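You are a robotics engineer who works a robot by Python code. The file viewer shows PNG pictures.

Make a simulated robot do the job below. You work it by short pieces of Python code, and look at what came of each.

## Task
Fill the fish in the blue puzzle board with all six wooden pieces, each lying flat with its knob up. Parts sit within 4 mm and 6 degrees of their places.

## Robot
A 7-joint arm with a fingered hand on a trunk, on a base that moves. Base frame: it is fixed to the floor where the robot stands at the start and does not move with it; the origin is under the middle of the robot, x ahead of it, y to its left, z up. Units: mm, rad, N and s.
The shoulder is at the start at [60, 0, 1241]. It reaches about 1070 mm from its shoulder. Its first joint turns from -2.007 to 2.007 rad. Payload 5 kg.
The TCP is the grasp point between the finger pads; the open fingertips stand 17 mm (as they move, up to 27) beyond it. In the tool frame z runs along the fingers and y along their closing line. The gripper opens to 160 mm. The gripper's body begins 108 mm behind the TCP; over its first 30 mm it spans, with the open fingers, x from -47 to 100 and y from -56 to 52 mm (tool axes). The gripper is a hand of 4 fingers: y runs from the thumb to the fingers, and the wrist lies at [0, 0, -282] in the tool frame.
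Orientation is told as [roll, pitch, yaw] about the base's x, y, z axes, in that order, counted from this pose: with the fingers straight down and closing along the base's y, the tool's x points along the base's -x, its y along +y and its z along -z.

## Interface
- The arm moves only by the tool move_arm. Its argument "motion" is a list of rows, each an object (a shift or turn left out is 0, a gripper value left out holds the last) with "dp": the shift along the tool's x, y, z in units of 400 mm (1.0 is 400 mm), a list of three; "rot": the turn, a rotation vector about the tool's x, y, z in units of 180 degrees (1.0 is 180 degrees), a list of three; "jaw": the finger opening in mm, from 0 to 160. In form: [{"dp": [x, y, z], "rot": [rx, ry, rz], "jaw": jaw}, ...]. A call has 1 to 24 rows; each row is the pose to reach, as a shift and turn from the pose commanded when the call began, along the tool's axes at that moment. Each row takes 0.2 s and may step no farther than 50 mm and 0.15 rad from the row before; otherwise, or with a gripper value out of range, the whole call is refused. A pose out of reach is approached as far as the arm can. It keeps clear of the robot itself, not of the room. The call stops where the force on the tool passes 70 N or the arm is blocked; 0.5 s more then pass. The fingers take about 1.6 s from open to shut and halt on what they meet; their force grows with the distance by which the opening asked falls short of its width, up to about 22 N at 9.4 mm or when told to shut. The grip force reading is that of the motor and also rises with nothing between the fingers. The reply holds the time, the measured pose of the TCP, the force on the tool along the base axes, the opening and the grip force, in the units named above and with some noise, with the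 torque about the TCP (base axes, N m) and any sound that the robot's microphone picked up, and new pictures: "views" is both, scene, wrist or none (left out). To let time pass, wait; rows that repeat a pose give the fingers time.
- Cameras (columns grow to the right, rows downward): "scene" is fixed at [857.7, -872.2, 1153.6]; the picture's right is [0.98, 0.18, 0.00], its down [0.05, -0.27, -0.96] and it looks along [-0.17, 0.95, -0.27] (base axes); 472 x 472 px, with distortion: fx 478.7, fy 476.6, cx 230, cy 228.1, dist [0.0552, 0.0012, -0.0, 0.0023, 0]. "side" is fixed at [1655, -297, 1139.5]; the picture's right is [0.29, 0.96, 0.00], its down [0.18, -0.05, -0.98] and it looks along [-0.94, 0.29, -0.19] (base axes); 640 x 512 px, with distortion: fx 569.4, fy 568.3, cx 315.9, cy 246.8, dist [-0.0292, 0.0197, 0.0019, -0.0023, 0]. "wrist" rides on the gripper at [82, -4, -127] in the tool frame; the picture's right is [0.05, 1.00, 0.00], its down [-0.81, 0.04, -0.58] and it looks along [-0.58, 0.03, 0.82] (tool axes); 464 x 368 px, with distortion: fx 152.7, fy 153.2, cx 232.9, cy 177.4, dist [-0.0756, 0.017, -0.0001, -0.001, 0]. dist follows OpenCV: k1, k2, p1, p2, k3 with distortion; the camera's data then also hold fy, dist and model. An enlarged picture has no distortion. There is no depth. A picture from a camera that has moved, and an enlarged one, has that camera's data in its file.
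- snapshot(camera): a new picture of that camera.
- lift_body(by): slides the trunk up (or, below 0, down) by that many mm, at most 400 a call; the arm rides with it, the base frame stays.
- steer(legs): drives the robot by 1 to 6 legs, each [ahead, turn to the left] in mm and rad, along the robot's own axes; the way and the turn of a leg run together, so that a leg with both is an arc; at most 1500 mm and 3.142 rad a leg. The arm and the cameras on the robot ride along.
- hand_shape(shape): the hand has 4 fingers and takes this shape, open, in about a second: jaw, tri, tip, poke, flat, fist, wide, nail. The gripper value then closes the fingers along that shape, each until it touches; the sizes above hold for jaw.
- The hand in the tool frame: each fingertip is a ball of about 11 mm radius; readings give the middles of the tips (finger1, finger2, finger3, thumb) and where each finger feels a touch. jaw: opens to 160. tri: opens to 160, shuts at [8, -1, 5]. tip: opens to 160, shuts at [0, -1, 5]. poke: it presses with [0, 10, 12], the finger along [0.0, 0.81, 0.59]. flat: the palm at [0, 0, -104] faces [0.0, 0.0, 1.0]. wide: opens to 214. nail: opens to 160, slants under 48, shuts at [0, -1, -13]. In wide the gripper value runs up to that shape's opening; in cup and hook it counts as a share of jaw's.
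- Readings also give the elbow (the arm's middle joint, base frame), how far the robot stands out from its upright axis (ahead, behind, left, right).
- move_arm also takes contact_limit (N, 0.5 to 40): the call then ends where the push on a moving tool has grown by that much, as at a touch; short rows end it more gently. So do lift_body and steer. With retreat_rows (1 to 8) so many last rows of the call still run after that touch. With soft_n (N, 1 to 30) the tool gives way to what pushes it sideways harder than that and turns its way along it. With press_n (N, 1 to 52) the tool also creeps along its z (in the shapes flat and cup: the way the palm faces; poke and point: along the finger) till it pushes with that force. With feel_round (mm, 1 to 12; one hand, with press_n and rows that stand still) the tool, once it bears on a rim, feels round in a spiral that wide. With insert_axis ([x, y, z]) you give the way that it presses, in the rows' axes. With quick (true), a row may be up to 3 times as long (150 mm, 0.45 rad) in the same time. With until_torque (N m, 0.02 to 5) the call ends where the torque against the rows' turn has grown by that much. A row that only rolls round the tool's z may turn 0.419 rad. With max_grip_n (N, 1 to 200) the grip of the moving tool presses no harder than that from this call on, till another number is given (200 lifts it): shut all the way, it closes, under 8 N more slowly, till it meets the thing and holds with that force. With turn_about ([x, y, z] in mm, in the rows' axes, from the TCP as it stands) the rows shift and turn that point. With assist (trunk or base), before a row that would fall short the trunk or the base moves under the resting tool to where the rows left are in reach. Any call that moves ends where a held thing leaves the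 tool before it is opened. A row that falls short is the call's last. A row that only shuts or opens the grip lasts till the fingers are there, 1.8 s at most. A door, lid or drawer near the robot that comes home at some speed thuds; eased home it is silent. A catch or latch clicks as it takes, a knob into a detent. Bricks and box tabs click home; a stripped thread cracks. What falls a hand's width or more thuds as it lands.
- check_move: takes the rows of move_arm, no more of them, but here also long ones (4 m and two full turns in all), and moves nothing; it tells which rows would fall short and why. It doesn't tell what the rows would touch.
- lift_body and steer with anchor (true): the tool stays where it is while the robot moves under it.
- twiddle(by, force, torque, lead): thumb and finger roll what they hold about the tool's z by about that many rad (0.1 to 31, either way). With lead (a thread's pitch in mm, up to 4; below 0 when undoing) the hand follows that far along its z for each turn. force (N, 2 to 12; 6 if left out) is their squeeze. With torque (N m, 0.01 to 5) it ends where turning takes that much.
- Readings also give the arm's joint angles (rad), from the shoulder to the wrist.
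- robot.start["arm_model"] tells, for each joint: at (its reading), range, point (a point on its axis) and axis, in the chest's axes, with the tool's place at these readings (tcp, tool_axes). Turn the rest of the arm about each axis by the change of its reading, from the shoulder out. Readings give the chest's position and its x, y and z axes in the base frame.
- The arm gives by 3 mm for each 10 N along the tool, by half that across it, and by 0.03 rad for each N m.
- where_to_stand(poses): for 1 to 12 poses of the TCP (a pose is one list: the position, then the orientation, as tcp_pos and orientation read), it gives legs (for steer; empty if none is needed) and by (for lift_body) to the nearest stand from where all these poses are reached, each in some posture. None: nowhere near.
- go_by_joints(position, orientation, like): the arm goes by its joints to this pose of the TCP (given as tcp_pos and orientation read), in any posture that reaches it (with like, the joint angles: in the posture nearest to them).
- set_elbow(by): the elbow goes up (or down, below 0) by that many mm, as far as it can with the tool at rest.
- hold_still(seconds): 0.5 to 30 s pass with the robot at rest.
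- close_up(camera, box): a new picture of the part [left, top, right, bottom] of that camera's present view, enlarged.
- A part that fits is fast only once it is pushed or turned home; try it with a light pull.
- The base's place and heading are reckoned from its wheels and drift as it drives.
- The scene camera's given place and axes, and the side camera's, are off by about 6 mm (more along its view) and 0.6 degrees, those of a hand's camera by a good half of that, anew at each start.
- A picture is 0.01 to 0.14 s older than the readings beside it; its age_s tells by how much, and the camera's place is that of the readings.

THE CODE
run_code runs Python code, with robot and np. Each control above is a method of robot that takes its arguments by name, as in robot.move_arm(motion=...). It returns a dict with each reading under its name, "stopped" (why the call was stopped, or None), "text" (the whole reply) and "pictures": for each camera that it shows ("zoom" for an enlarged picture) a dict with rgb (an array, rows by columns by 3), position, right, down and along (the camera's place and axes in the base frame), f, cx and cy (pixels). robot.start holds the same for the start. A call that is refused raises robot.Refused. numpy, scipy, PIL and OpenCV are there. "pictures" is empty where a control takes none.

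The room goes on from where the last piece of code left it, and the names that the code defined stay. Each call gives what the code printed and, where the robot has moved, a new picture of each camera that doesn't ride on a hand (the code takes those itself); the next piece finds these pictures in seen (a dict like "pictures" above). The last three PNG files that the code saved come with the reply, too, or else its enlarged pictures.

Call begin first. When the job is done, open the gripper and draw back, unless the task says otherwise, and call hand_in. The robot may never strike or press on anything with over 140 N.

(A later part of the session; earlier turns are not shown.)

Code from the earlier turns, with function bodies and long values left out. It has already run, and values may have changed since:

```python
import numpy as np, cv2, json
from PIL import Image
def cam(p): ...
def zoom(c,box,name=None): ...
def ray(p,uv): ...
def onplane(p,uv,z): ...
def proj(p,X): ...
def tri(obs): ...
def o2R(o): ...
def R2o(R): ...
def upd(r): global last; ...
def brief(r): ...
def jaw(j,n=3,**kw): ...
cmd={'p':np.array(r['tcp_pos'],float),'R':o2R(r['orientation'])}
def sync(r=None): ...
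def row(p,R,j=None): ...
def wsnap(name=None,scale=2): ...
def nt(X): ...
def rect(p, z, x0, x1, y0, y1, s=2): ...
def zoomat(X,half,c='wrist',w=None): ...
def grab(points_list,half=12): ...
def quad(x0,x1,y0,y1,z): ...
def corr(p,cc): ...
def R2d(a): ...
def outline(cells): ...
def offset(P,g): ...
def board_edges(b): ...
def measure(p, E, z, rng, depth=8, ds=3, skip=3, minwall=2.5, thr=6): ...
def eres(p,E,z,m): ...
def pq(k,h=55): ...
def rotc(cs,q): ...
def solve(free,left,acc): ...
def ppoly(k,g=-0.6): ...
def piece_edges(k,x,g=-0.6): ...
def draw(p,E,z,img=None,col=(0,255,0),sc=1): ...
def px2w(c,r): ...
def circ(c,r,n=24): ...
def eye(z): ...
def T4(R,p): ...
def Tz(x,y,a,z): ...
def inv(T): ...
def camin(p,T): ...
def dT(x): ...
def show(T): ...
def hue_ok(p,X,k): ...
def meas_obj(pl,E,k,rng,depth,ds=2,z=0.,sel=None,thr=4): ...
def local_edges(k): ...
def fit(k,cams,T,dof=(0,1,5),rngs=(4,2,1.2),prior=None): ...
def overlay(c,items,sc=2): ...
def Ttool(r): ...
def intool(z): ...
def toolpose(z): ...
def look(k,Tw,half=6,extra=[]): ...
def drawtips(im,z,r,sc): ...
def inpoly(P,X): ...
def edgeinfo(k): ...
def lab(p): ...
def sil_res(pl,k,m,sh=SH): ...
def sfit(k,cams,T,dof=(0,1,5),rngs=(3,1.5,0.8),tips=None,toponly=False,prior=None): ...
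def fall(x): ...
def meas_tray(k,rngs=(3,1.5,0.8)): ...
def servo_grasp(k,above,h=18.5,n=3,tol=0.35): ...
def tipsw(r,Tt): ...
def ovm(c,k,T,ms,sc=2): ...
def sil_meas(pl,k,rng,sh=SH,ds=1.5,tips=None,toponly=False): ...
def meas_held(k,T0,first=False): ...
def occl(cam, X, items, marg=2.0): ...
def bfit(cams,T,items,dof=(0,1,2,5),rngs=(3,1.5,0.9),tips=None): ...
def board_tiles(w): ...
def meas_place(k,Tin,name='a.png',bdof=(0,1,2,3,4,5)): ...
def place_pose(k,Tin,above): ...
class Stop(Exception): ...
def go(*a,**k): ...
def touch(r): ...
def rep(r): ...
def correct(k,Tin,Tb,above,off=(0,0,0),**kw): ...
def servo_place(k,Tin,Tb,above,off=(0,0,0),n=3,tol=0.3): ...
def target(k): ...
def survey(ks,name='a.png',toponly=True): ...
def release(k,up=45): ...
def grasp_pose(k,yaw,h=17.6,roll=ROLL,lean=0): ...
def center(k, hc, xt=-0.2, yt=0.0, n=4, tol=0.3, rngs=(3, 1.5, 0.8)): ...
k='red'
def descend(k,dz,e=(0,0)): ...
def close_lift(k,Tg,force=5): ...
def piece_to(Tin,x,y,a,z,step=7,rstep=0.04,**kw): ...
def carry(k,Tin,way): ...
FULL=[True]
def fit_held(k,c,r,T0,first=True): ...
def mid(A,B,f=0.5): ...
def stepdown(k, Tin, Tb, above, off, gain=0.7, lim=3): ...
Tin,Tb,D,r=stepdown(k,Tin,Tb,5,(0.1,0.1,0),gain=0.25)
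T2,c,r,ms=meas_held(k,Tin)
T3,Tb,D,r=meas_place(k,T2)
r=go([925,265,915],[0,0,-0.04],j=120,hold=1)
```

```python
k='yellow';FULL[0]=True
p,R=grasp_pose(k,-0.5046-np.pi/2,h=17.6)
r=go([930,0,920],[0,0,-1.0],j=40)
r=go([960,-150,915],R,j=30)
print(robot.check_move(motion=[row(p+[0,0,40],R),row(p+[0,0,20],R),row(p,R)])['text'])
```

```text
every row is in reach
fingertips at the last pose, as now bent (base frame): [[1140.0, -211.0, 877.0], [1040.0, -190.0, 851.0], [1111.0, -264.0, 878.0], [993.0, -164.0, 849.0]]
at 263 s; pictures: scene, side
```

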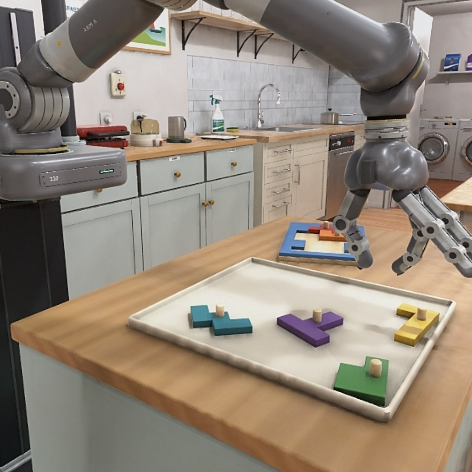

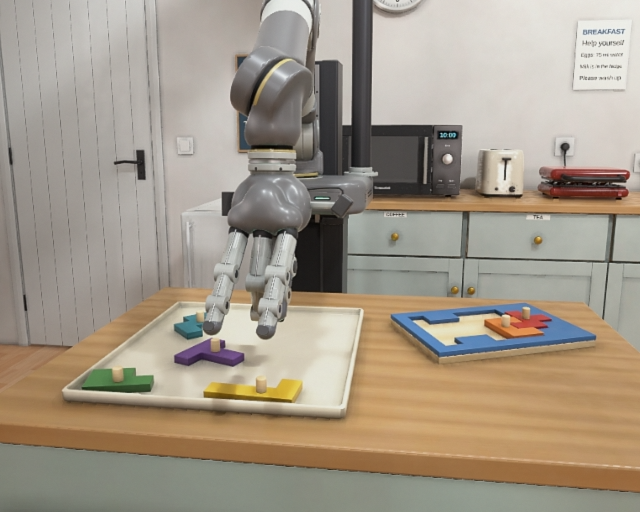

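```python
r=go(p+[0,0,45],R,j=26,step=15);r=go(p+[0,0,24],R,j=26,step=10,hold=2);print(r['joint angles'],r['chest position'])
Tg,c,r=center(k,12.6+9,n=3,tol=0.6)
Image.fromarray(drawtips(overlay(c,[(k,toolpose(c)@Tg,(0,255,0))]),c,r,2)).save('a.png')
zoom('scene',[380,270,470,350],'z1.png')
```

```text
[-0.206, 1.187, -0.093, 0.728, -0.312, 1.381, -0.216] [225.9, 85.4, 1147.4]
tray [1017.64 -177.28  836.14] rpy [ 0.      0.     -0.5063] {'n': 187, 'med': 0.047, 'in': 0.94} | in tool [-0.24 -2.1  42.28] rpy [ 3.1403 -0.0639  1.5703] | tool [1017.2 -176.8  878.5] read [1017.7, -176.4, 879.9] cmd [1017.6 -177.1  878.9]
   err tool [-0.02 -0.73 15.72] F [0.08, 0.13, -0.21]
tray [1016.98 -177.54  837.27] rpy [ 0.      0.     -0.5049] {'n': 186, 'med': 0.036, 'in': 1.0} | in tool [-0.24 -2.2  26.11] rpy [-3.1403 -0.0626  1.5701] | tool [1017.6 -177.6  863.5] read [1018.7, -177.2, 863.7] cmd [1017.9 -177.2  863.2]
   err tool [-0.07 -0.84 -0.45] F [-0.31, 0.19, 0.34]
tray [1017.29 -177.34  837.54] rpy [ 0.      0.     -0.5066] {'n': 188, 'med': 0.054, 'in': 1.0} | in tool [ 0.28 -1.55 26.03] rpy [-3.141  -0.0637  1.5704] | tool [1017.1 -177.5  863.6] read [1017.0, -178.1, 864.4] cmd [1017.1 -176.8  863.5]
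   err tool [ 0.47 -0.17 -0.52] F [0.13, 0.16, 0.07]
at 270 s; pictures: scene, side, a.png, z1.png
```

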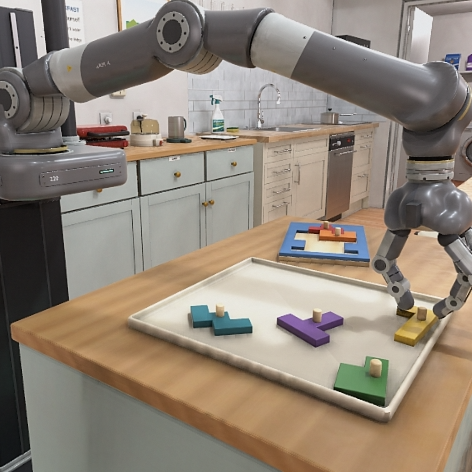

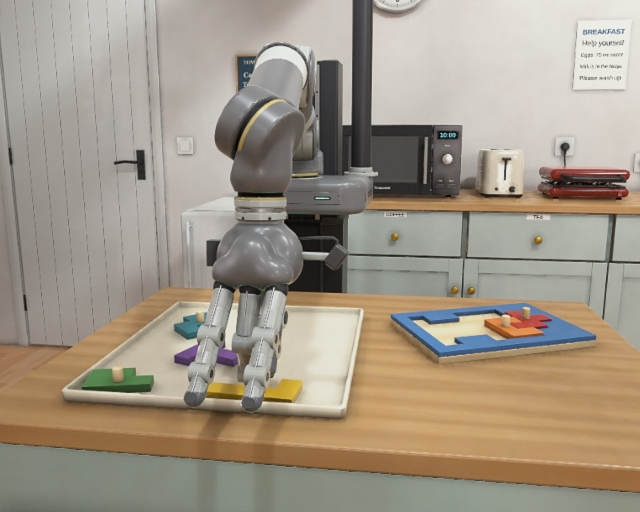

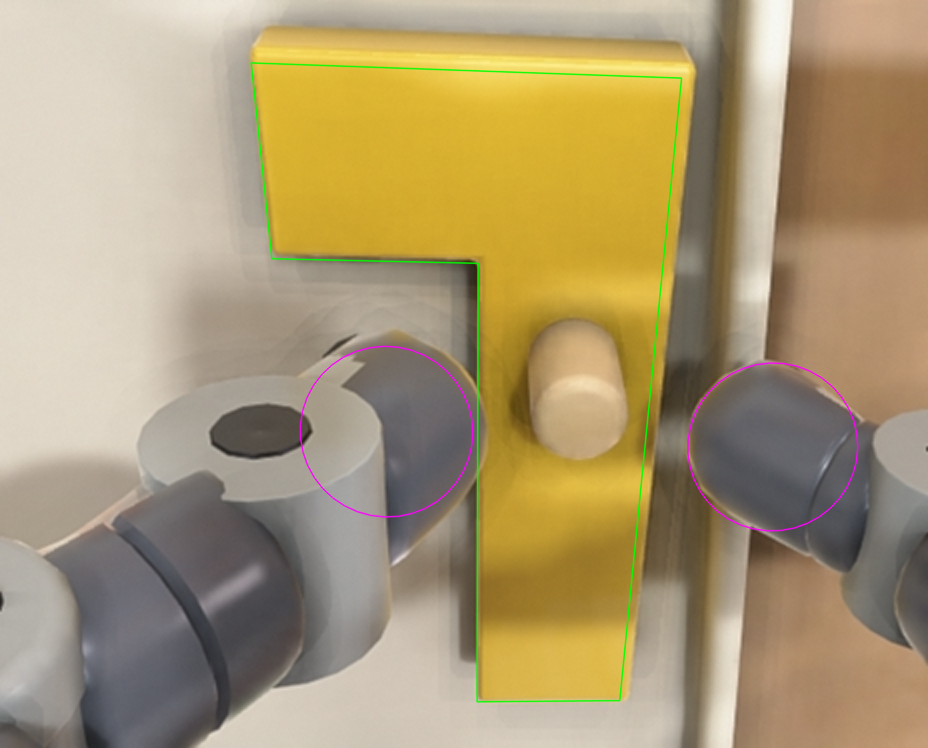

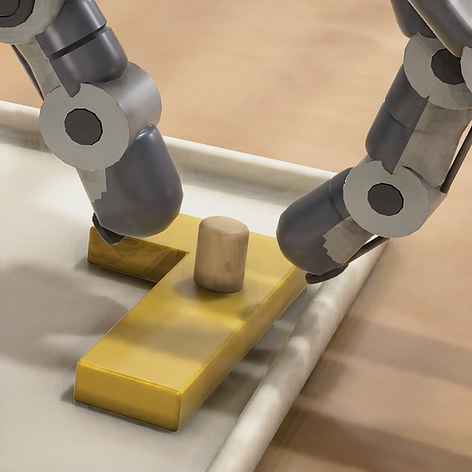

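```python
descend(k,8.0,(0.3,0))
Tg,c,r=center(k,12.8,n=4,tol=0.3)
Tin=close_lift(k,Tg)
zoom('scene',[385,285,460,350],'z1.png')
```

```text
gap 20.9 grip 0.0 F [0.06, 0.11, 0.09] tips [0.7, 20.7, 5.7] [0.8, -23.7, 3.6] spare [29.0, 124.9, -15.5] []
tray [1018.42 -178.5   837.24] rpy [ 0.      0.     -0.5054] {'n': 176, 'med': 0.064, 'in': 1.0} | in tool [-0.12 -1.41 18.38] rpy [-3.1414 -0.0624  1.5701] | tool [1018.7 -178.5  855.7] read [1017.1, -177.7, 855.7] cmd [1017.2 -176.6  855.5]
   err tool [ 0.08 -0.62  0.61] F [0.58, -0.03, 0.13]
tray [1017.36 -177.51  838.15] rpy [ 0.      0.     -0.5041] {'n': 174, 'med': 0.05, 'in': 1.0} | in tool [-0.39 -0.02 17.32] rpy [-3.1405 -0.0623  1.5699] | tool [1016.6 -176.6  855.4] read [1015.5, -177.6, 854.9] cmd [1016.8 -176.2  854.9]
   err tool [-0.2   0.77 -0.45] F [0.15, 0.01, 0.16]
tray [1018.99 -177.59  836.21] rpy [ 0.      0.     -0.5059] {'n': 159, 'med': 0.061, 'in': 1.0} | in tool [-0.7  -1.15 17.72] rpy [ 3.1414 -0.0644  1.5703] | tool [1019.3 -177.   854. ] read [1018.3, -176.5, 854.4] cmd [1017.3 -176.8  855.4]
   err tool [-0.49 -0.33 -0.06] F [0.29, 0.17, -0.05]
tray [1018.24 -176.07  837.41] rpy [ 0.     0.    -0.506] {'n': 150, 'med': 0.06, 'in': 1.0} | in tool [-0.17 -0.49 17.57] rpy [-3.1413 -0.0625  1.5703] | tool [1017.8 -175.6  855. ] read [1016.7, -178.1, 854.6] cmd [1016.8 -177.   855.4]
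   err tool [ 0.03  0.31 -0.2 ] F [0.15, 0.37, -0.17]
gap 14.4 grip 0.0 F [-0.29, 0.04, 0.26] tips [0.3, 19.2, 7.4] [-0.1, -20.8, 3.6] spare [30.4, 121.6, -11.5] []
gap 5.6 grip 5.2 F [-0.42, -0.25, 0.26] tips [0.2, 14.8, 7.4] [-0.1, -17.0, 5.2] spare [30.1, 103.9, 1.4] ['touch: [-, [0.5, 7.5, 7.4], -, [0.1, -5.8, 6.3]]']
held [-0.17 -0.14 17.49] rpy [-3.1382 -0.0862  1.5709] {'n': 157, 'med': 0.041, 'in': 1.0} | world [1018.56 -176.26  837.62] rpy [ 0.0031  0.0235 -0.5066] gap 5.6 4.9 F [0.25, 0.15, 0.11]
gap 5.6 grip 4.9 F [0.25, 0.15, 0.11] tips [0.2, 14.8, 7.4] [-0.1, -17.0, 5.2] spare [30.2, 100.5, 2.2] ['touch: [-, [-0.5, 7.0, 6.3], -, [0.8, -5.7, 6.5]]']
held [-0.13 -0.08 17.47] rpy [-3.1378 -0.085   1.5709] {'n': 157, 'med': 0.032, 'in': 0.98} | world [1018.25 -177.77  843.52] rpy [ 0.0015  0.0213 -0.5061] gap 5.6 5.3 F [-0.11, -0.15, -0.12]
gap 5.6 grip 5.3 F [-0.11, -0.15, -0.12] tips [0.2, 14.8, 7.4] [-0.1, -17.0, 5.2] spare [30.2, 100.5, 2.2] ['touch: [-, [-0.3, 7.1, 5.8], -, [-0.1, -6.4, 5.9]]']
at 281 s; pictures: scene, side, a.png, z1.png
```

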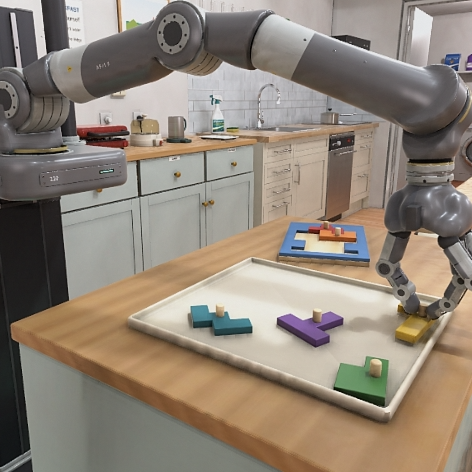

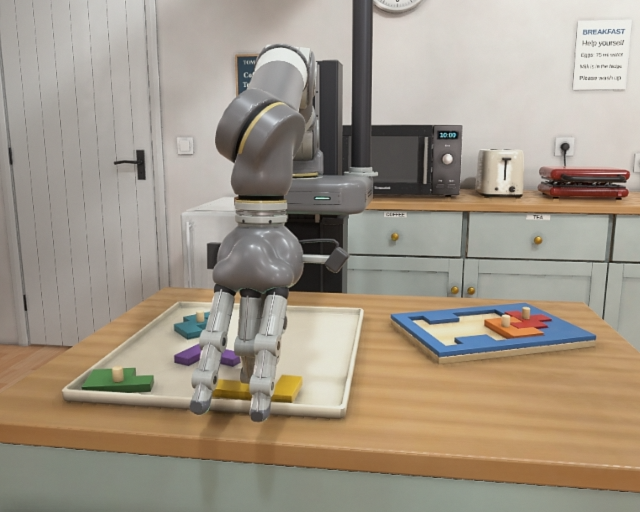

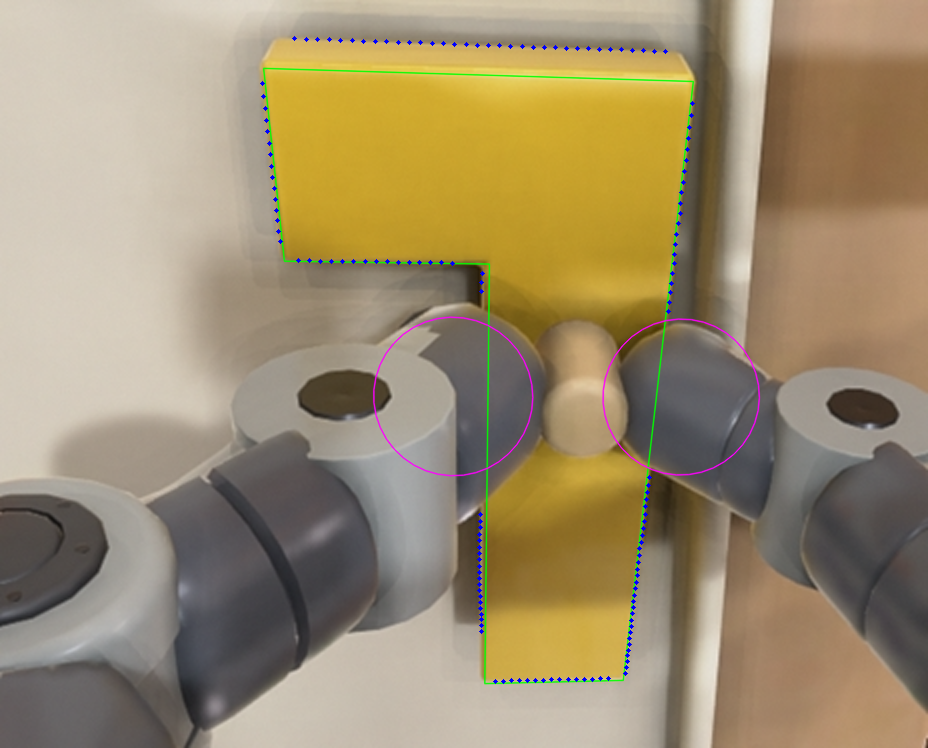

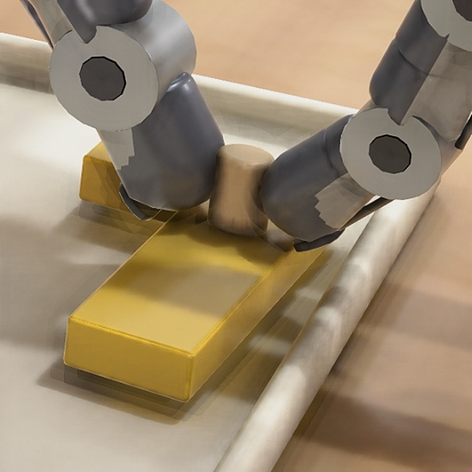

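```python
def carry(k,Tin,way):
    T0=Tin.copy();FULL[0]=False
    for x,y,a,z in way:
        r=piece_to(Tin,x,y,a,z)
        Tin,c,r,ms=meas_held(k,Tin,True);print('     ',touch(r))
        d=Tin[:3,3]-T0[:3,3]
        if abs(d[0])>1.0 or r['finger_gap']<3 or not touch(r):
            globals()['Tin']=Tin;raise Stop('creep %s'%d)
    return Tin
Tin=carry(k,Tin,[(1014,-175,-0.505,856),(970,-130,-0.3,856),(945,-90,0.3,856),(925,-60,0.95,856),(905,-10,1.53,858),(890,70,1.53,861),(884,150,1.53,861)])
FULL[0]=True
Tin,c,r,ms=meas_held(k,Tin)
p,R=place_pose(k,Tin,17)
r=go(p+[0,-2,0],R,step=6,rstep=0.03,hold=2)
Tin,Tb,D,r=meas_place(k,Tin);rep(r)
zoom('side',[450,280,550,355],'z1.png')
```

```text
held [-0.1  -0.07 17.47] rpy [-3.1378 -0.085   1.5708] {'n': 154, 'med': 0.045, 'in': 0.93} | world [1015.8  -174.91  855.65] rpy [ 0.002   0.0032 -0.5044] gap 5.6 5.6 F [-0.29, -0.45, -0.49]
      ['touch: [-, [-0.1, 7.4, 6.3], -, [0.3, -5.6, 5.2]]']
held [-0.12 -0.09 17.47] rpy [-3.1377 -0.085   1.5702] {'n': 154, 'med': 0.053, 'in': 0.94} | world [ 969.79 -130.52  856.88] rpy [ 0.0041  0.0026 -0.301 ] gap 5.6 4.8 F [0.34, -0.07, -0.41]
      ['touch: [-, [0.2, 6.0, 6.6], -, [0.0, -5.9, 5.7]]']
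held [-0.12 -0.07 17.47] rpy [-3.1377 -0.085   1.5704] {'n': 154, 'med': 0.044, 'in': 0.99} | world [944.54 -89.68 856.88] rpy [-0.0039 -0.0002  0.2991] gap 5.6 4.7 F [0.08, 0.0, -0.15]
      ['touch: [-, [-0.4, 6.9, 5.8], -, [0.1, -6.7, 6.7]]']
held [-0.13 -0.08 17.47] rpy [-3.1377 -0.085   1.5702] {'n': 146, 'med': 0.048, 'in': 1.0} | world [925.11 -60.56 856.06] rpy [0.0022 0.0017 0.9481] gap 5.6 4.7 F [0.06, 0.27, -0.32]
      ['touch: [-, [0.2, 7.3, 6.3], -, [-0.7, -5.7, 5.9]]']
held [-0.1  -0.12 17.46] rpy [-3.1377 -0.085   1.5703] {'n': 154, 'med': 0.056, 'in': 0.95} | world [904.65 -11.07 858.52] rpy [ 0.0021 -0.0024  1.5321] gap 6.3 4.4 F [-0.4, 0.13, -0.31]
      ['touch: [-, [-0.3, 6.2, 6.0], -, [-0.4, -6.9, 4.9]]']
held [-0.09 -0.11 17.46] rpy [-3.1378 -0.085   1.5706] {'n': 153, 'med': 0.063, 'in': 0.93} | world [890.57  69.69 861.97] rpy [ 0.0005 -0.0029  1.5317] gap 6.3 4.6 F [-0.14, 0.32, -0.64]
      ['touch: [-, [0.1, 5.3, 6.5], -, [0.4, -7.4, 4.4]]']
held [-0.05 -0.2  17.46] rpy [-3.1376 -0.085   1.5687] {'n': 149, 'med': 0.082, 'in': 0.93} | world [883.52 148.31 862.38] rpy [-0.0001 -0.0009  1.5324] gap 6.3 5.3 F [0.31, 0.09, -0.51]
      ['touch: [-, [0.6, 5.4, 5.6], -, [-0.6, -7.4, 5.2]]']
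held [-0.03 -0.31 17.14] rpy [-3.1404 -0.0691  1.5693] {'n': 152, 'med': 0.05, 'in': 1.0} | world [883.49 148.18 862.69] rpy [-0.0028 -0.0168  1.5318] gap 6.3 5.1 F [0.12, 0.0, -0.46]
held [-0.14 -0.17 17.35] rpy [ 3.141  -0.0726  1.571 ] {'n': 156, 'med': 0.047, 'in': 0.98} | world [885.42 209.26 860.07] rpy [-0.0073  0.0035  1.5296] gap 6.3 5.0 F [-0.12, 0.63, -0.9]
board [885.13 225.99 837.9 ] rpy [-0.0005 -0.0011 -0.0398] {'n': 341, 'med': 0.082, 'in': 0.87} 
  piece minus target (board axes): [ 0.97 -2.72 17.16] rpy [-0.003  -0.0063 -0.0014]
gap 6.3 grip 5.0 F [-0.12, 0.63, -0.9] tips [0.2, 14.8, 7.4] [-0.1, -17.0, 5.2] spare [29.8, 99.8, 1.9] ['touch: [-, [0.3, 6.3, 5.9], -, [0.7, -6.1, 5.2]]']
at 308 s; pictures: scene, side, a.png, z1.png
```

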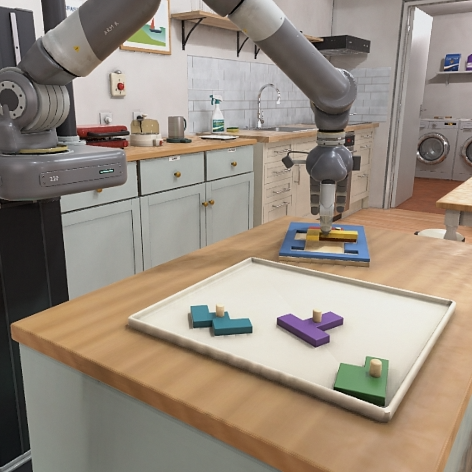

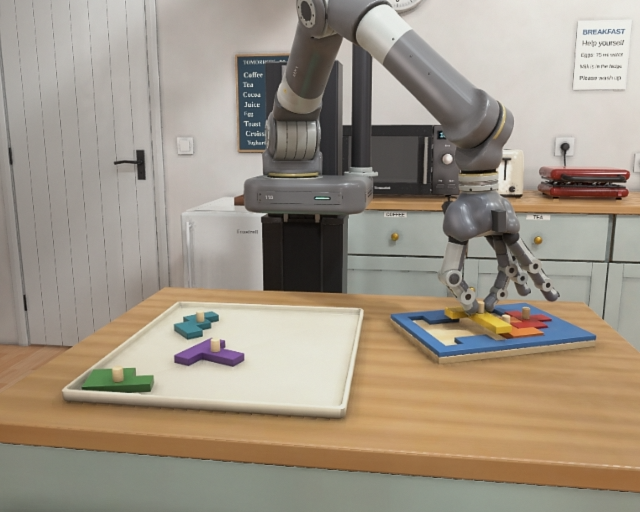

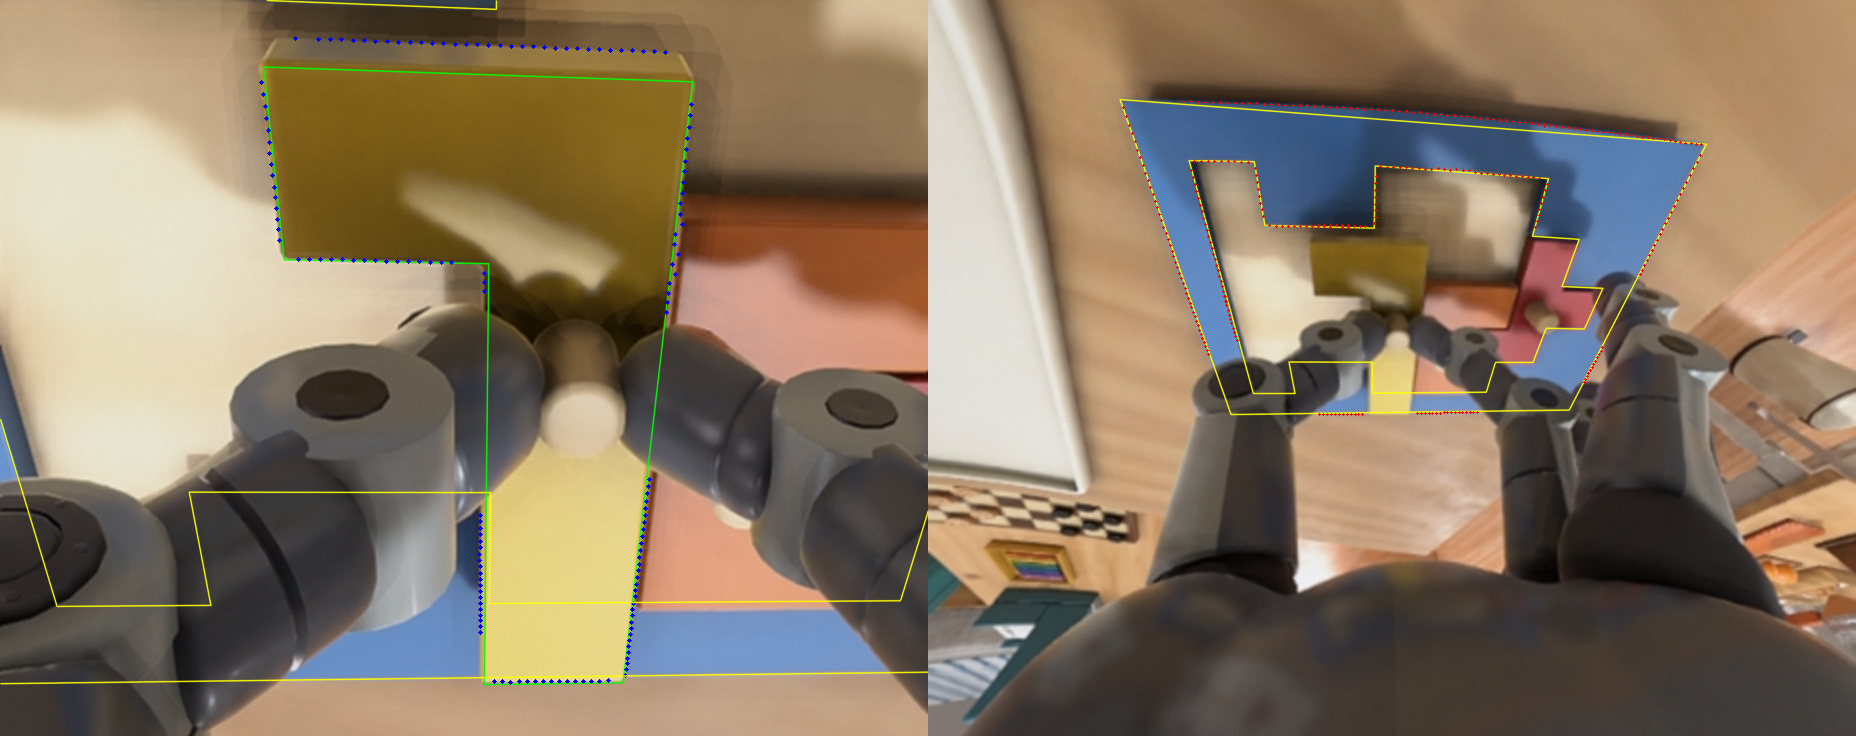

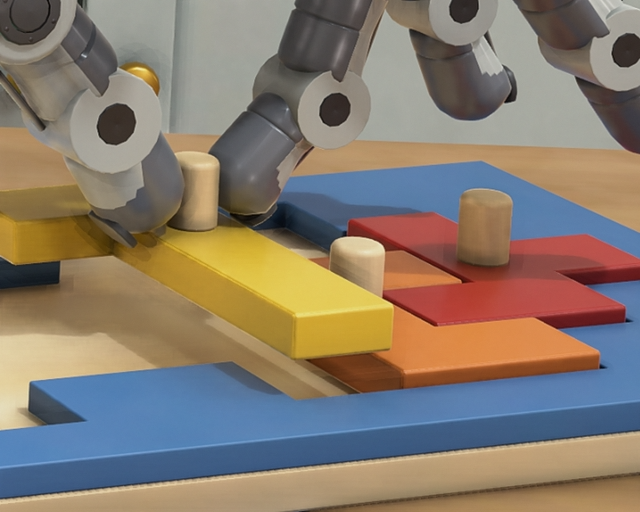

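```python
FULL[0]=False
Tin,Tb,D,r=stepdown(k,Tin,Tb,13.5,(0.2,-1.8,0),gain=0.8)
Tin,Tb,D,r=stepdown(k,Tin,Tb,9.8,(0.0,-1.5,0),gain=0.5)
Tin,Tb,D,r=stepdown(k,Tin,Tb,9.0,(0.0,0.3,0),gain=0.9)
```

```text
held [-0.13 -0.14 17.35] rpy [ 3.141  -0.0726  1.5711] {'n': 153, 'med': 0.054, 'in': 0.95} | world [885.12 210.89 856.97] rpy [0.0024 0.004  1.5297] gap 6.3 4.8 F [-0.07, -0.55, -0.49]
board [886.12 226.53 838.6 ] rpy [ 0.0014  0.0002 -0.0395] {'n': 341, 'med': 0.086, 'in': 0.92} 
  piece minus target (board axes): [-0.38 -1.64 13.38] rpy [-0.0054  0.0022 -0.0016]
    ['touch: [-, [0.1, 6.3, 5.6], -, [0.2, -6.9, 5.3]]']
held [-0.14 -0.17 17.35] rpy [ 3.141  -0.0726  1.571 ] {'n': 147, 'med': 0.069, 'in': 0.97} | world [885.41 211.16 854.17] rpy [ 0.0033 -0.0018  1.5305] gap 6.3 5.2 F [0.17, 0.29, -0.2]
board [886.08 226.51 838.59] rpy [-0.0015 -0.0004 -0.039 ] {'n': 348, 'med': 0.093, 'in': 0.91} 
  piece minus target (board axes): [-0.06 -1.39 10.55] rpy [ 0.0033  0.0038 -0.0013]
    ['touch: [-, [0.1, 6.3, 6.4], -, [-0.1, -7.1, 4.8]]']
held [-0.15 -0.19 17.35] rpy [ 3.1409 -0.0726  1.5721] {'n': 140, 'med': 0.064, 'in': 0.99} | world [885.17 212.4  850.83] rpy [ 0.0052 -0.0025  1.5276] gap 6.3 4.7 F [-0.12, 0.19, -0.43]
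board [885.92 226.35 837.72] rpy [-0.0003  0.0007 -0.0409] {'n': 342, 'med': 0.074, 'in': 0.92} 
  piece minus target (board axes): [-0.19  0.02  8.1 ] rpy [ 0.0028  0.0046 -0.0023]
    ['touch: [-, [-0.7, 6.0, 6.0], -, [0.2, -7.0, 4.8]]']
at 313 s; pictures: scene, side, a.png
```

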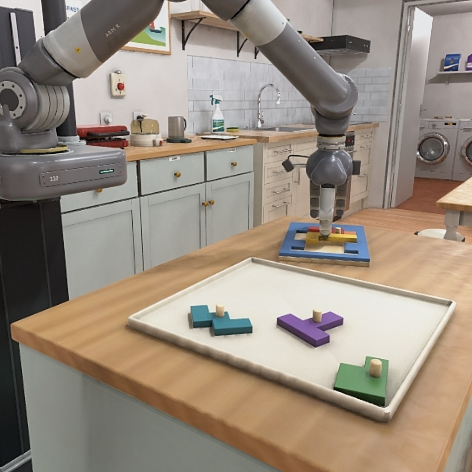

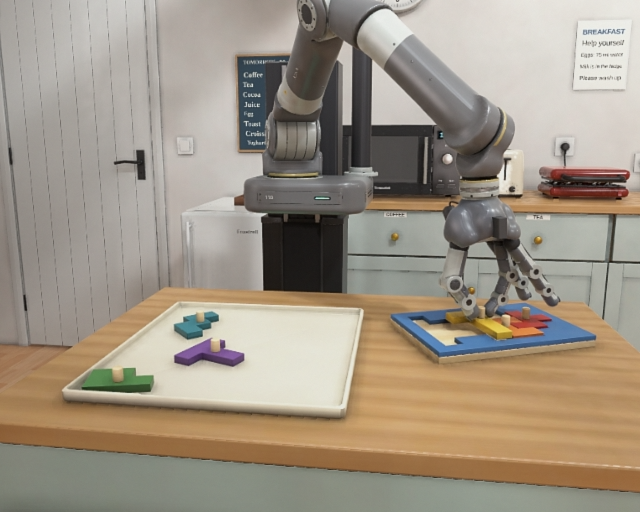

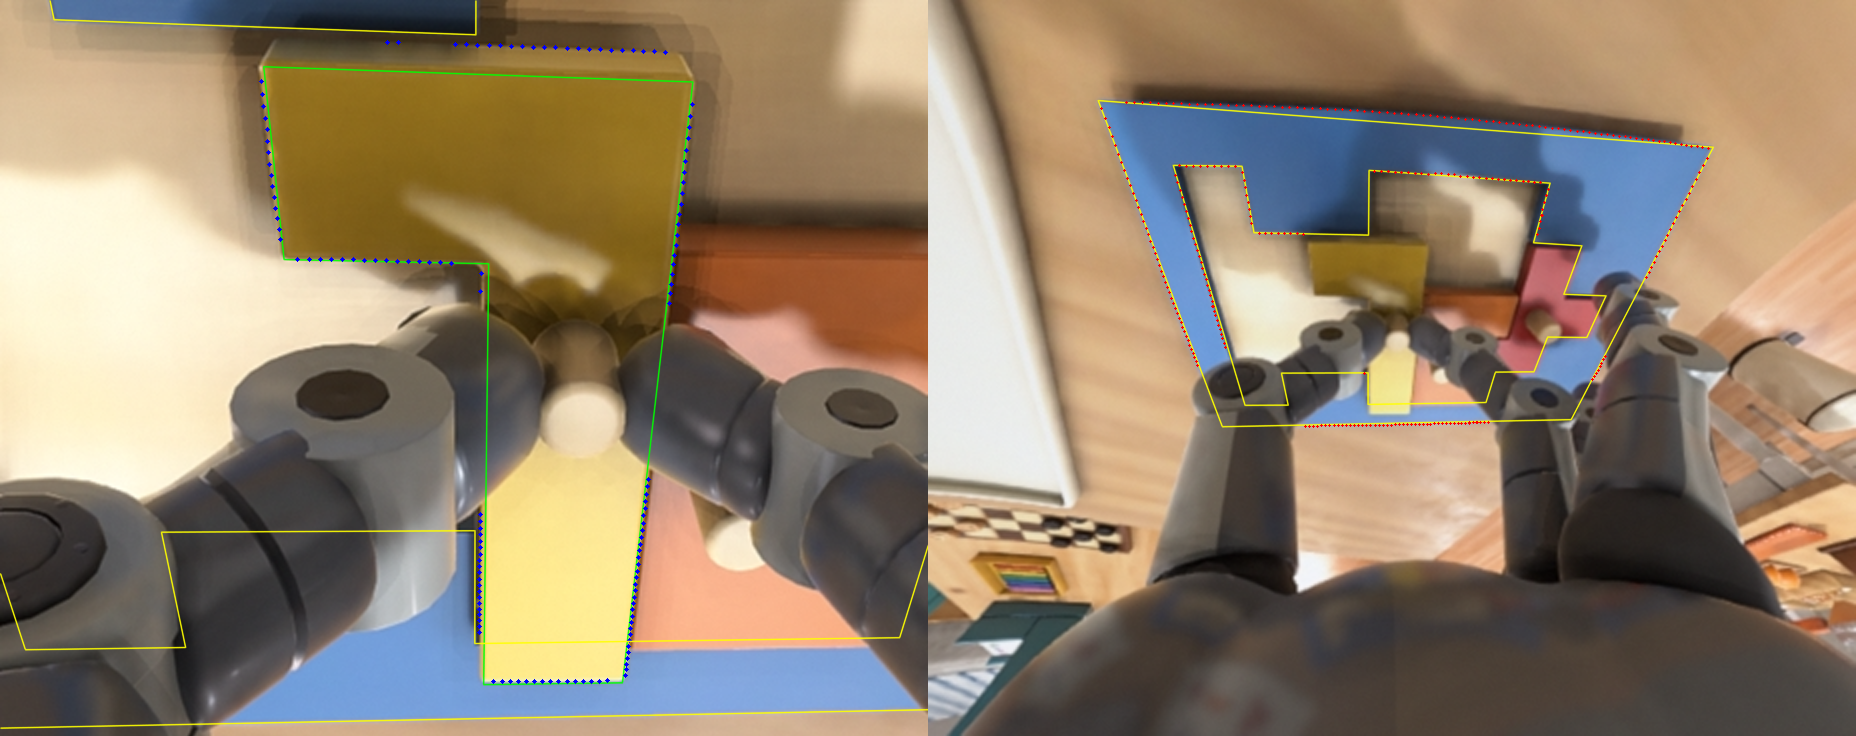

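```python
Tin,Tb,D,r=stepdown(k,Tin,Tb,4.5,(0.0,0.2,0),gain=0.3)
if abs(np.array(r['mean force'])).max()<1.3:
    Tin,Tb,D,r=stepdown(k,Tin,Tb,1.0,(0.1,0.0,0),gain=0.4)
zoom('side',[450,285,550,360],'z1.png')
```

```text
held [-0.13 -0.18 17.35] rpy [ 3.1409 -0.0726  1.5716] {'n': 150, 'med': 0.074, 'in': 0.99} | world [886.06 212.67 849.48] rpy [-0.0063  0.0037  1.5294] gap 6.3 5.5 F [-0.01, 0.01, -0.7]
board [886.12 226.52 839.18] rpy [-0.0001 -0.0002 -0.0395] {'n': 340, 'med': 0.063, 'in': 0.92} 
  piece minus target (board axes): [0.5  0.15 5.3 ] rpy [-0.0036 -0.0062 -0.0019]
    ['touch: [-, [-0.1, 6.1, 6.0], -, [0.3, -7.1, 5.3]]']
held [-0.09 -0.26 17.34] rpy [ 3.141  -0.0726  1.5706] {'n': 151, 'med': 0.088, 'in': 0.99} | world [884.98 211.14 844.55] rpy [-0.0048  0.0044  1.5308] gap 6.3 4.7 F [-0.29, 0.08, -0.4]
board [885.01 225.85 839.14] rpy [-0.0005  0.0011 -0.0389] {'n': 329, 'med': 0.079, 'in': 0.9} 
  piece minus target (board axes): [ 0.54 -0.71  0.4 ] rpy [-0.0039 -0.0058 -0.0011]
    ['touch: [-, [-0.7, 6.4, 6.0], -, [-0.2, -7.1, 5.8]]']
at 317 s; pictures: scene, side, a.png, z1.png
```

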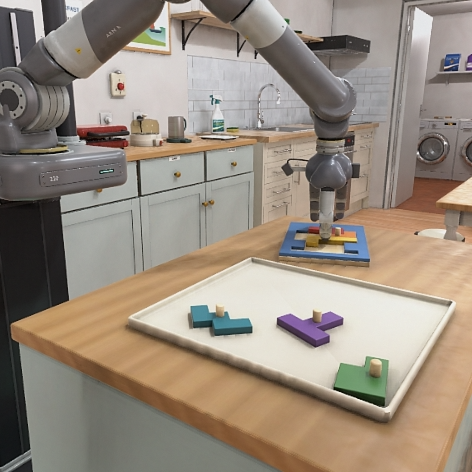

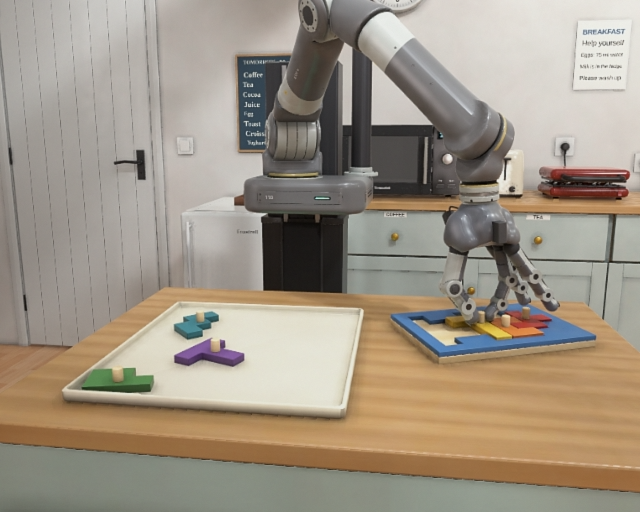

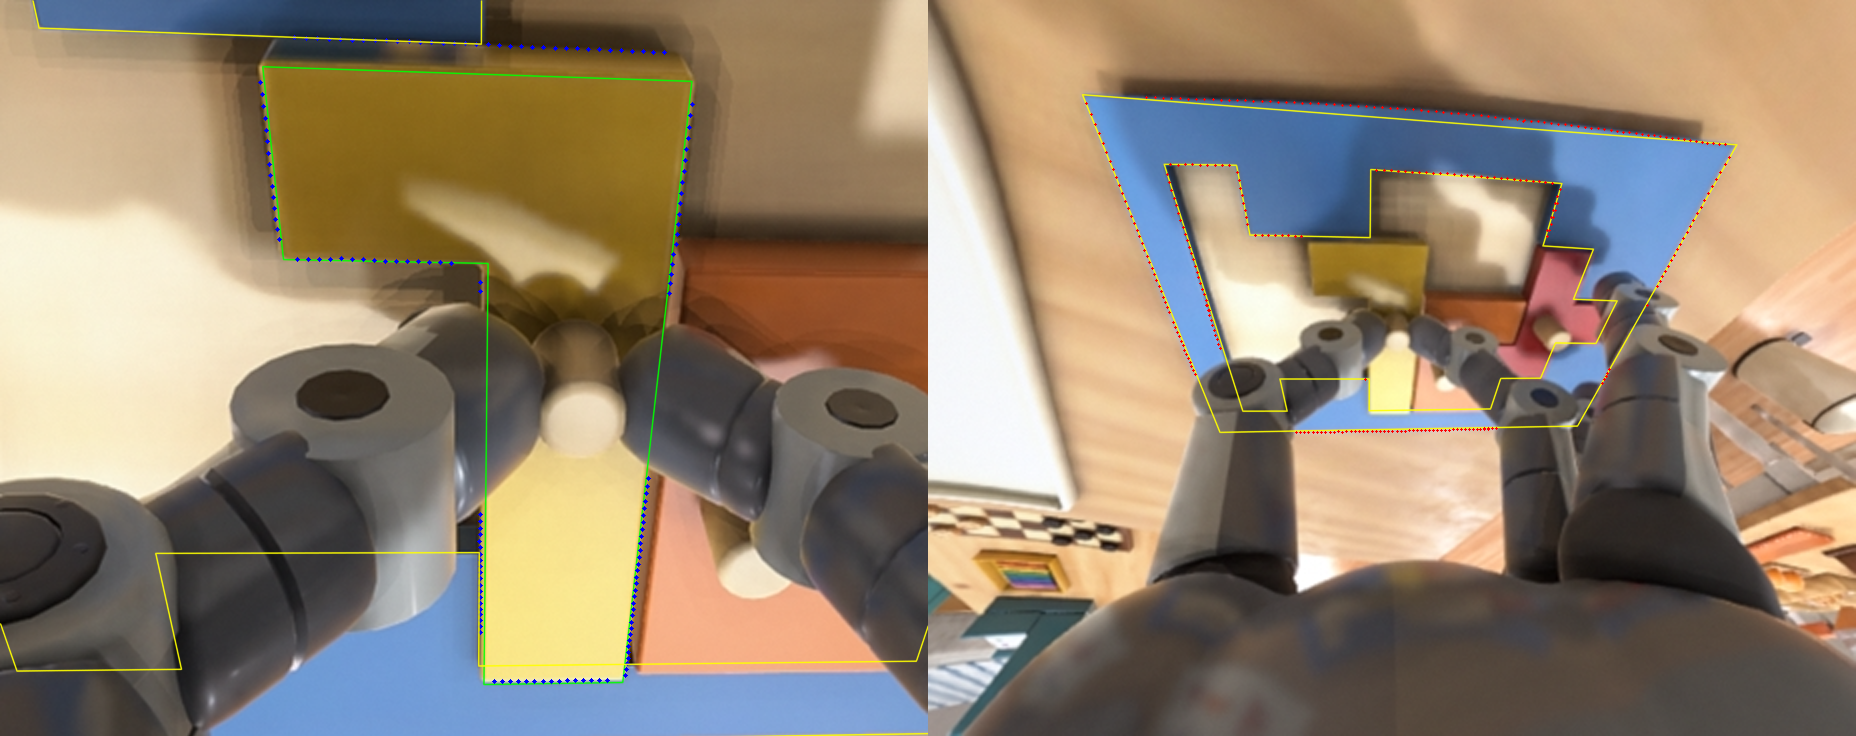

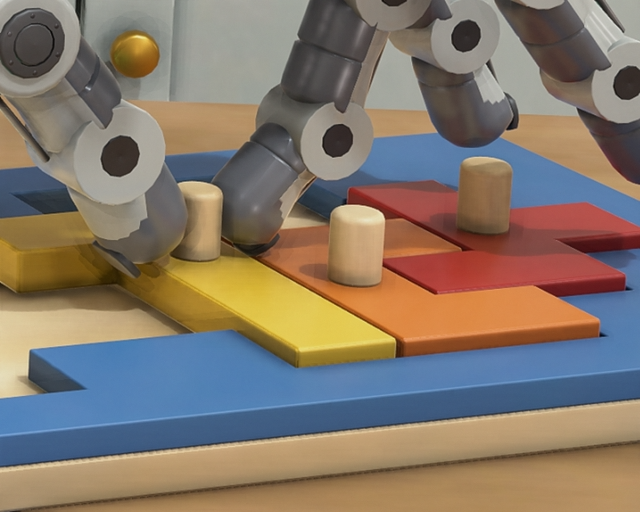

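```python
Tin,Tb,D,r=stepdown(k,Tin,Tb,0.6,(0.0,0.0,0),gain=0.6)
release(k)
r=go([925,235,915],[0,0,-0.04],j=120,hold=1)
survey(['orange','red','yellow'])
```

```text
held [-0.32 -0.33 17.34] rpy [ 3.1411 -0.0726  1.5685] {'n': 152, 'med': 0.086, 'in': 0.89} | world [884.64 211.48 844.23] rpy [ 0.0038 -0.0017  1.5391] gap 6.3 5.4 F [0.07, 0.12, -0.05]
board [885.33 225.55 838.99] rpy [-0.0008 -0.0006 -0.0412] {'n': 335, 'med': 0.085, 'in': 0.93} 
  piece minus target (board axes): [-0.1  -0.09  0.23] rpy [0.0025 0.0044 0.0095]
    ['touch: [-, [0.6, 6.1, 5.6], -, [-0.5, -6.5, 5.4]]']
gap 24.3 grip 0.1 F [-0.45, -0.02, -0.03] tips [-0.5, 22.4, 5.9] [-0.3, -23.8, 3.7] spare [29.3, 123.6, -13.5] []
board [884.38 226.53 838.6 ] rpy [-0.0015 -0.0003 -0.0394] {'n': 390, 'med': 0.085, 'in': 0.84}
  orange off [-0.03  0.84] yaw -0.0077 {'n': 144, 'med': 0.046, 'in': 1.0}
  red off [0.11 0.31] yaw -0.0056 {'n': 109, 'med': 0.042, 'in': 1.0}
  yellow off [-0.01 -0.35] yaw 0.007 {'n': 132, 'med': 0.051, 'in': 1.0}
at 325 s; pictures: scene, side
```

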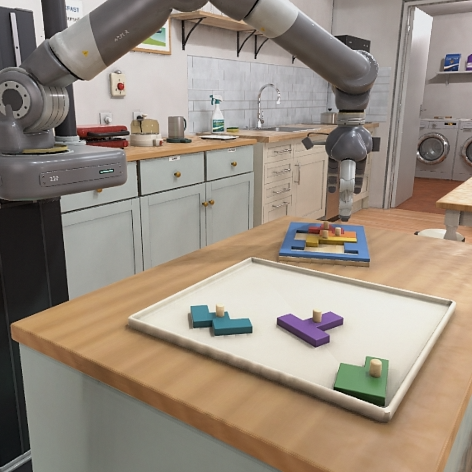

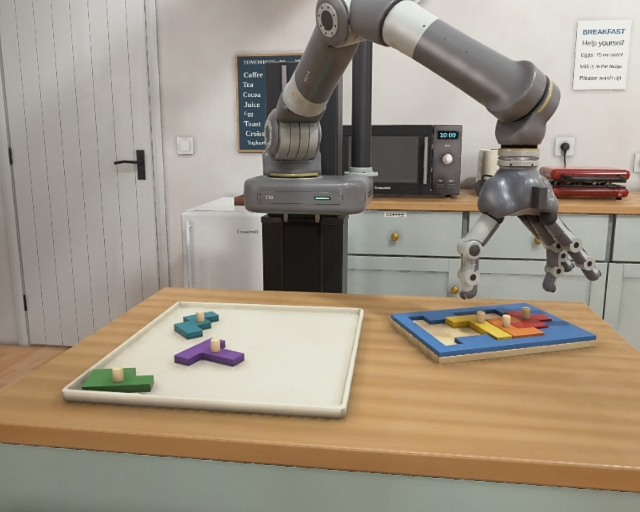

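```python
k='purple';FULL[0]=True
p,R=grasp_pose(k,-0.8068-np.pi/2,h=17.6)
r=go([880,0,920],[0,0,-1.2],j=40)
r=go([p[0],p[1],915],R,j=26);r=go(p+[0,0,24],R,j=26,step=12,hold=2)
Tg,c,r=center(k,12.6+9,n=2,tol=0.6)
descend(k,8.5)
Tg,c,r=center(k,12.8,n=4,tol=0.3)
zoom('scene',[275,280,400,395],'z1.png')
Image.fromarray(drawtips(overlay(intool(c),[(k,Tg,(0,255,0))]),c,r,2)).save('a.png')
```

```text
tray [ 867.44 -212.42  837.68] rpy [ 0.     0.    -0.807] {'n': 117, 'med': 0.009, 'in': 1.0} | in tool [ 0.5  -2.36 42.39] rpy [-3.1407 -0.0626  1.5727] | tool [ 866.9 -212.5  880.1] read [866.7, -214.5, 880.5] cmd [ 866.9 -213.3  878.9]
   err tool [ 0.68 -1.01 15.83] F [-0.09, -0.22, -0.02]
tray [ 866.21 -213.1   838.  ] rpy [ 0.      0.     -0.8046] {'n': 118, 'med': 0.033, 'in': 1.0} | in tool [-0.55 -1.25 27.02] rpy [ 3.1415 -0.0621  1.5712] | tool [ 866.3 -212.4  865. ] read [867.3, -214.0, 864.1] cmd [ 867.4 -212.9  863. ]
   err tool [-0.34  0.09  0.46] F [0.01, -0.28, 0.11]
gap 20.2 grip 0.0 F [-0.1, 0.28, 0.11] tips [-0.7, 20.3, 6.0] [-0.2, -23.1, 4.1] spare [30.4, 123.6, -15.6] []
tray [ 867.76 -214.76  837.01] rpy [ 0.      0.     -0.8052] {'n': 105, 'med': 0.044, 'in': 1.0} | in tool [-1.29 -1.05 18.29] rpy [-3.1409 -0.0632  1.5715] | tool [ 868.6 -213.8  855.3] read [868.0, -213.8, 855.8] cmd [ 867.4 -212.9  854.5]
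   err tool [-1.1  -0.24  0.51] F [0.3, -0.09, 0.21]
tray [ 867.69 -215.53  837.7 ] rpy [ 0.      0.     -0.8042] {'n': 104, 'med': 0.041, 'in': 1.0} | in tool [-0.55 -0.53 18.26] rpy [-3.1414 -0.0618  1.5709] | tool [ 867.7 -214.7  856. ] read [866.9, -212.5, 855.8] cmd [ 866.5 -213.5  854. ]
   err tool [-0.35  0.26  0.48] F [-0.18, 0.35, -0.27]
tray [ 865.8  -214.31  837.78] rpy [ 0.      0.     -0.8054] {'n': 104, 'med': 0.034, 'in': 1.0} | in tool [-0.09 -1.37 16.96] rpy [-3.1398 -0.0617  1.5721] | tool [ 866.1 -214.5  854.8] read [867.5, -214.2, 853.3] cmd [ 866.4 -213.9  853.5]
   err tool [ 0.09 -0.58 -0.81] F [-0.12, -0.11, -0.25]
tray [ 867.16 -214.85  837.13] rpy [ 0.      0.     -0.8044] {'n': 109, 'med': 0.035, 'in': 1.0} | in tool [ 0.07 -0.01 17.98] rpy [-3.1414 -0.0627  1.5709] | tool [ 866.3 -214.1  855.1] read [866.9, -213.5, 855.1] cmd [ 866.  -213.4  854.3]
   err tool [0.27 0.79 0.2 ] F [-0.33, -0.24, -0.21]
at 342 s; pictures: scene, side, z1.png, a.png
```

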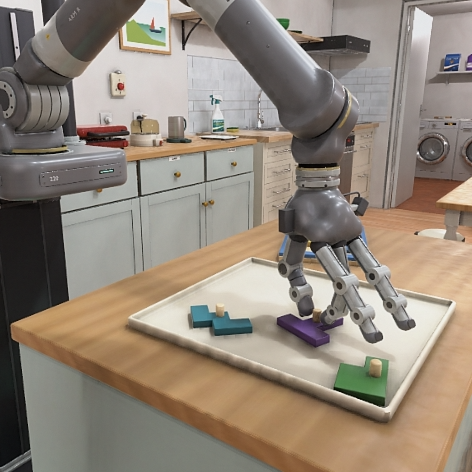

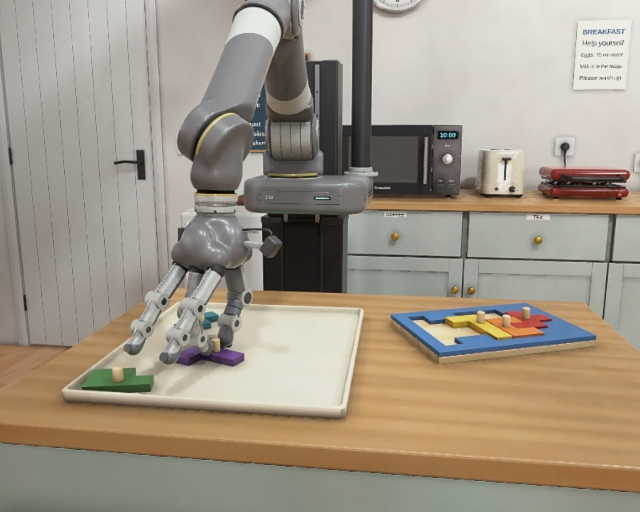

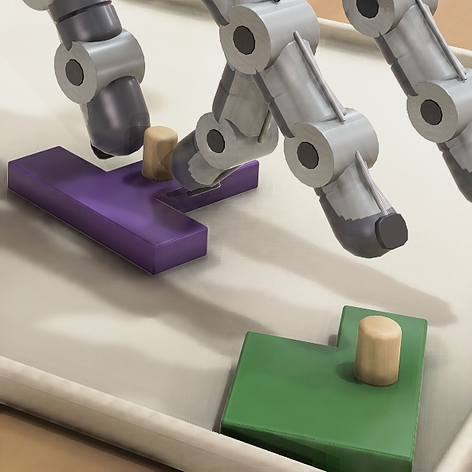

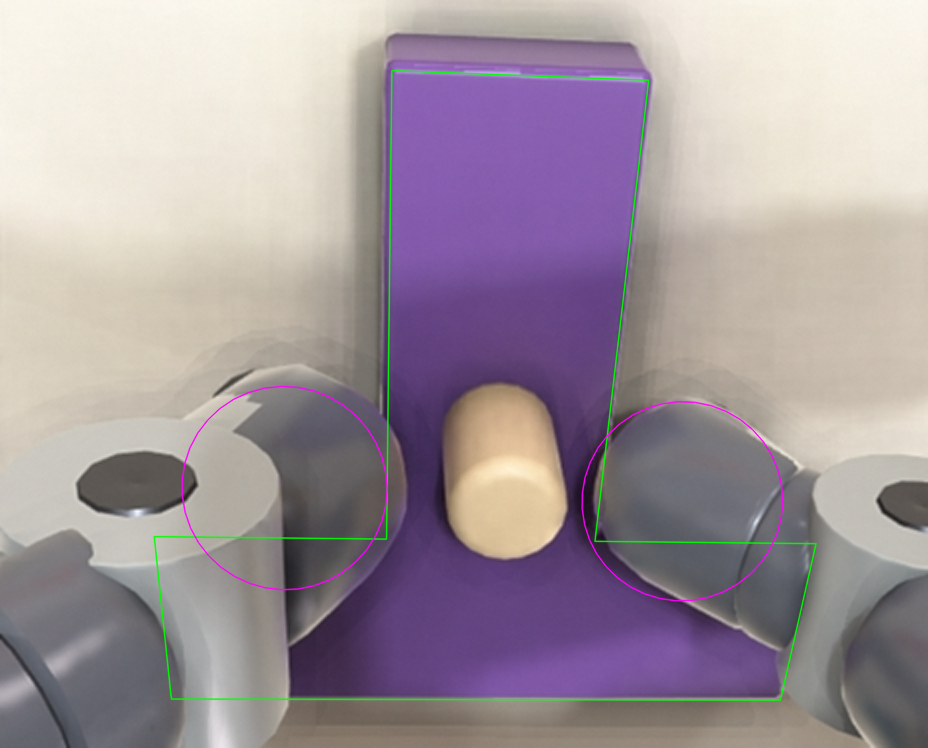

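```python
r=go(cmd['p']+cmd['R']@np.array([0.25,0.3,0.3]),hold=2,contact_limit=3)
Tg,c,r=center(k,12.8,n=1)
Tin=close_lift(k,Tg)
robot.hold_still(seconds=5)
Tin,c,r,ms=meas_held(k,Tin);rep(r)
zoom('scene',[270,285,360,360],'z1.png')
```

```text
tray [ 867.16 -214.84  837.16] rpy [ 0.      0.     -0.8043] {'n': 109, 'med': 0.034, 'in': 1.0} | in tool [ 0.08 -0.01 17.95] rpy [-3.1414 -0.0627  1.5707] | tool [ 866.3 -214.1  855.1] read [866.9, -213.5, 855.1] cmd [ 866.4 -213.5  854. ]
   err tool [0.28 0.79 0.18] F [-0.42, 0.13, -0.07]
gap 15.8 grip 0.0 F [0.26, 0.13, -0.04] tips [-1.0, 17.8, 6.6] [-0.7, -19.7, 3.8] spare [29.9, 125.4, -14.6] []
gap 9.7 grip 5.4 F [0.08, 0.05, 0.25] tips [-0.3, 14.4, 5.8] [0.5, -17.6, 3.5] spare [29.7, 102.3, 0.4] ['touch: [-, [-0.3, 6.6, 5.8], -, [0.0, -6.7, 5.2]]']
held [ 0.12 -0.59 17.82] rpy [-3.1409 -0.0676  1.5679] {'n': 93, 'med': 0.012, 'in': 1.0} | world [ 866.78 -214.4   837.16] rpy [ 0.0003  0.0048 -0.8016] gap 9.7 5.1 F [-0.15, -0.07, 0.05]
gap 9.7 grip 5.1 F [-0.15, -0.07, 0.05] tips [-0.3, 14.4, 5.8] [0.5, -17.6, 3.5] spare [30.6, 100.9, 2.5] ['touch: [-, [-1.1, 5.5, 5.8], -, [-0.4, -7.4, 5.2]]']
held [ 0.41 -0.66 17.96] rpy [-3.1219 -0.0717  1.5686] {'n': 98, 'med': 0.013, 'in': 1.0} | world [ 867.99 -214.78  842.18] rpy [ 0.0194  0.0103 -0.8026] gap 9.7 5.0 F [0.13, -0.25, -0.44]
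gap 9.7 grip 5.0 F [0.13, -0.25, -0.44] tips [-0.3, 14.4, 5.8] [0.5, -17.6, 3.5] spare [30.6, 100.9, 2.5] ['touch: [-, [-0.3, 6.6, 6.5], -, [-0.6, -7.6, 5.3]]']
held [ 0.36 -0.63 18.07] rpy [-3.1232 -0.0712  1.567 ] {'n': 98, 'med': 0.04, 'in': 1.0} | world [ 867.99 -214.85  842.08] rpy [ 0.018   0.0098 -0.801 ] gap 9.7 4.9 F [-0.23, -0.23, -0.44]
gap 9.7 grip 4.9 F [-0.23, -0.23, -0.44] tips [-0.3, 14.4, 5.8] [0.5, -17.6, 3.5] spare [30.6, 100.9, 2.5] ['touch: [-, [0.0, 6.7, 5.5], -, [0.5, -6.8, 5.1]]']
at 354 s; pictures: scene, side, a.png, z1.png
```

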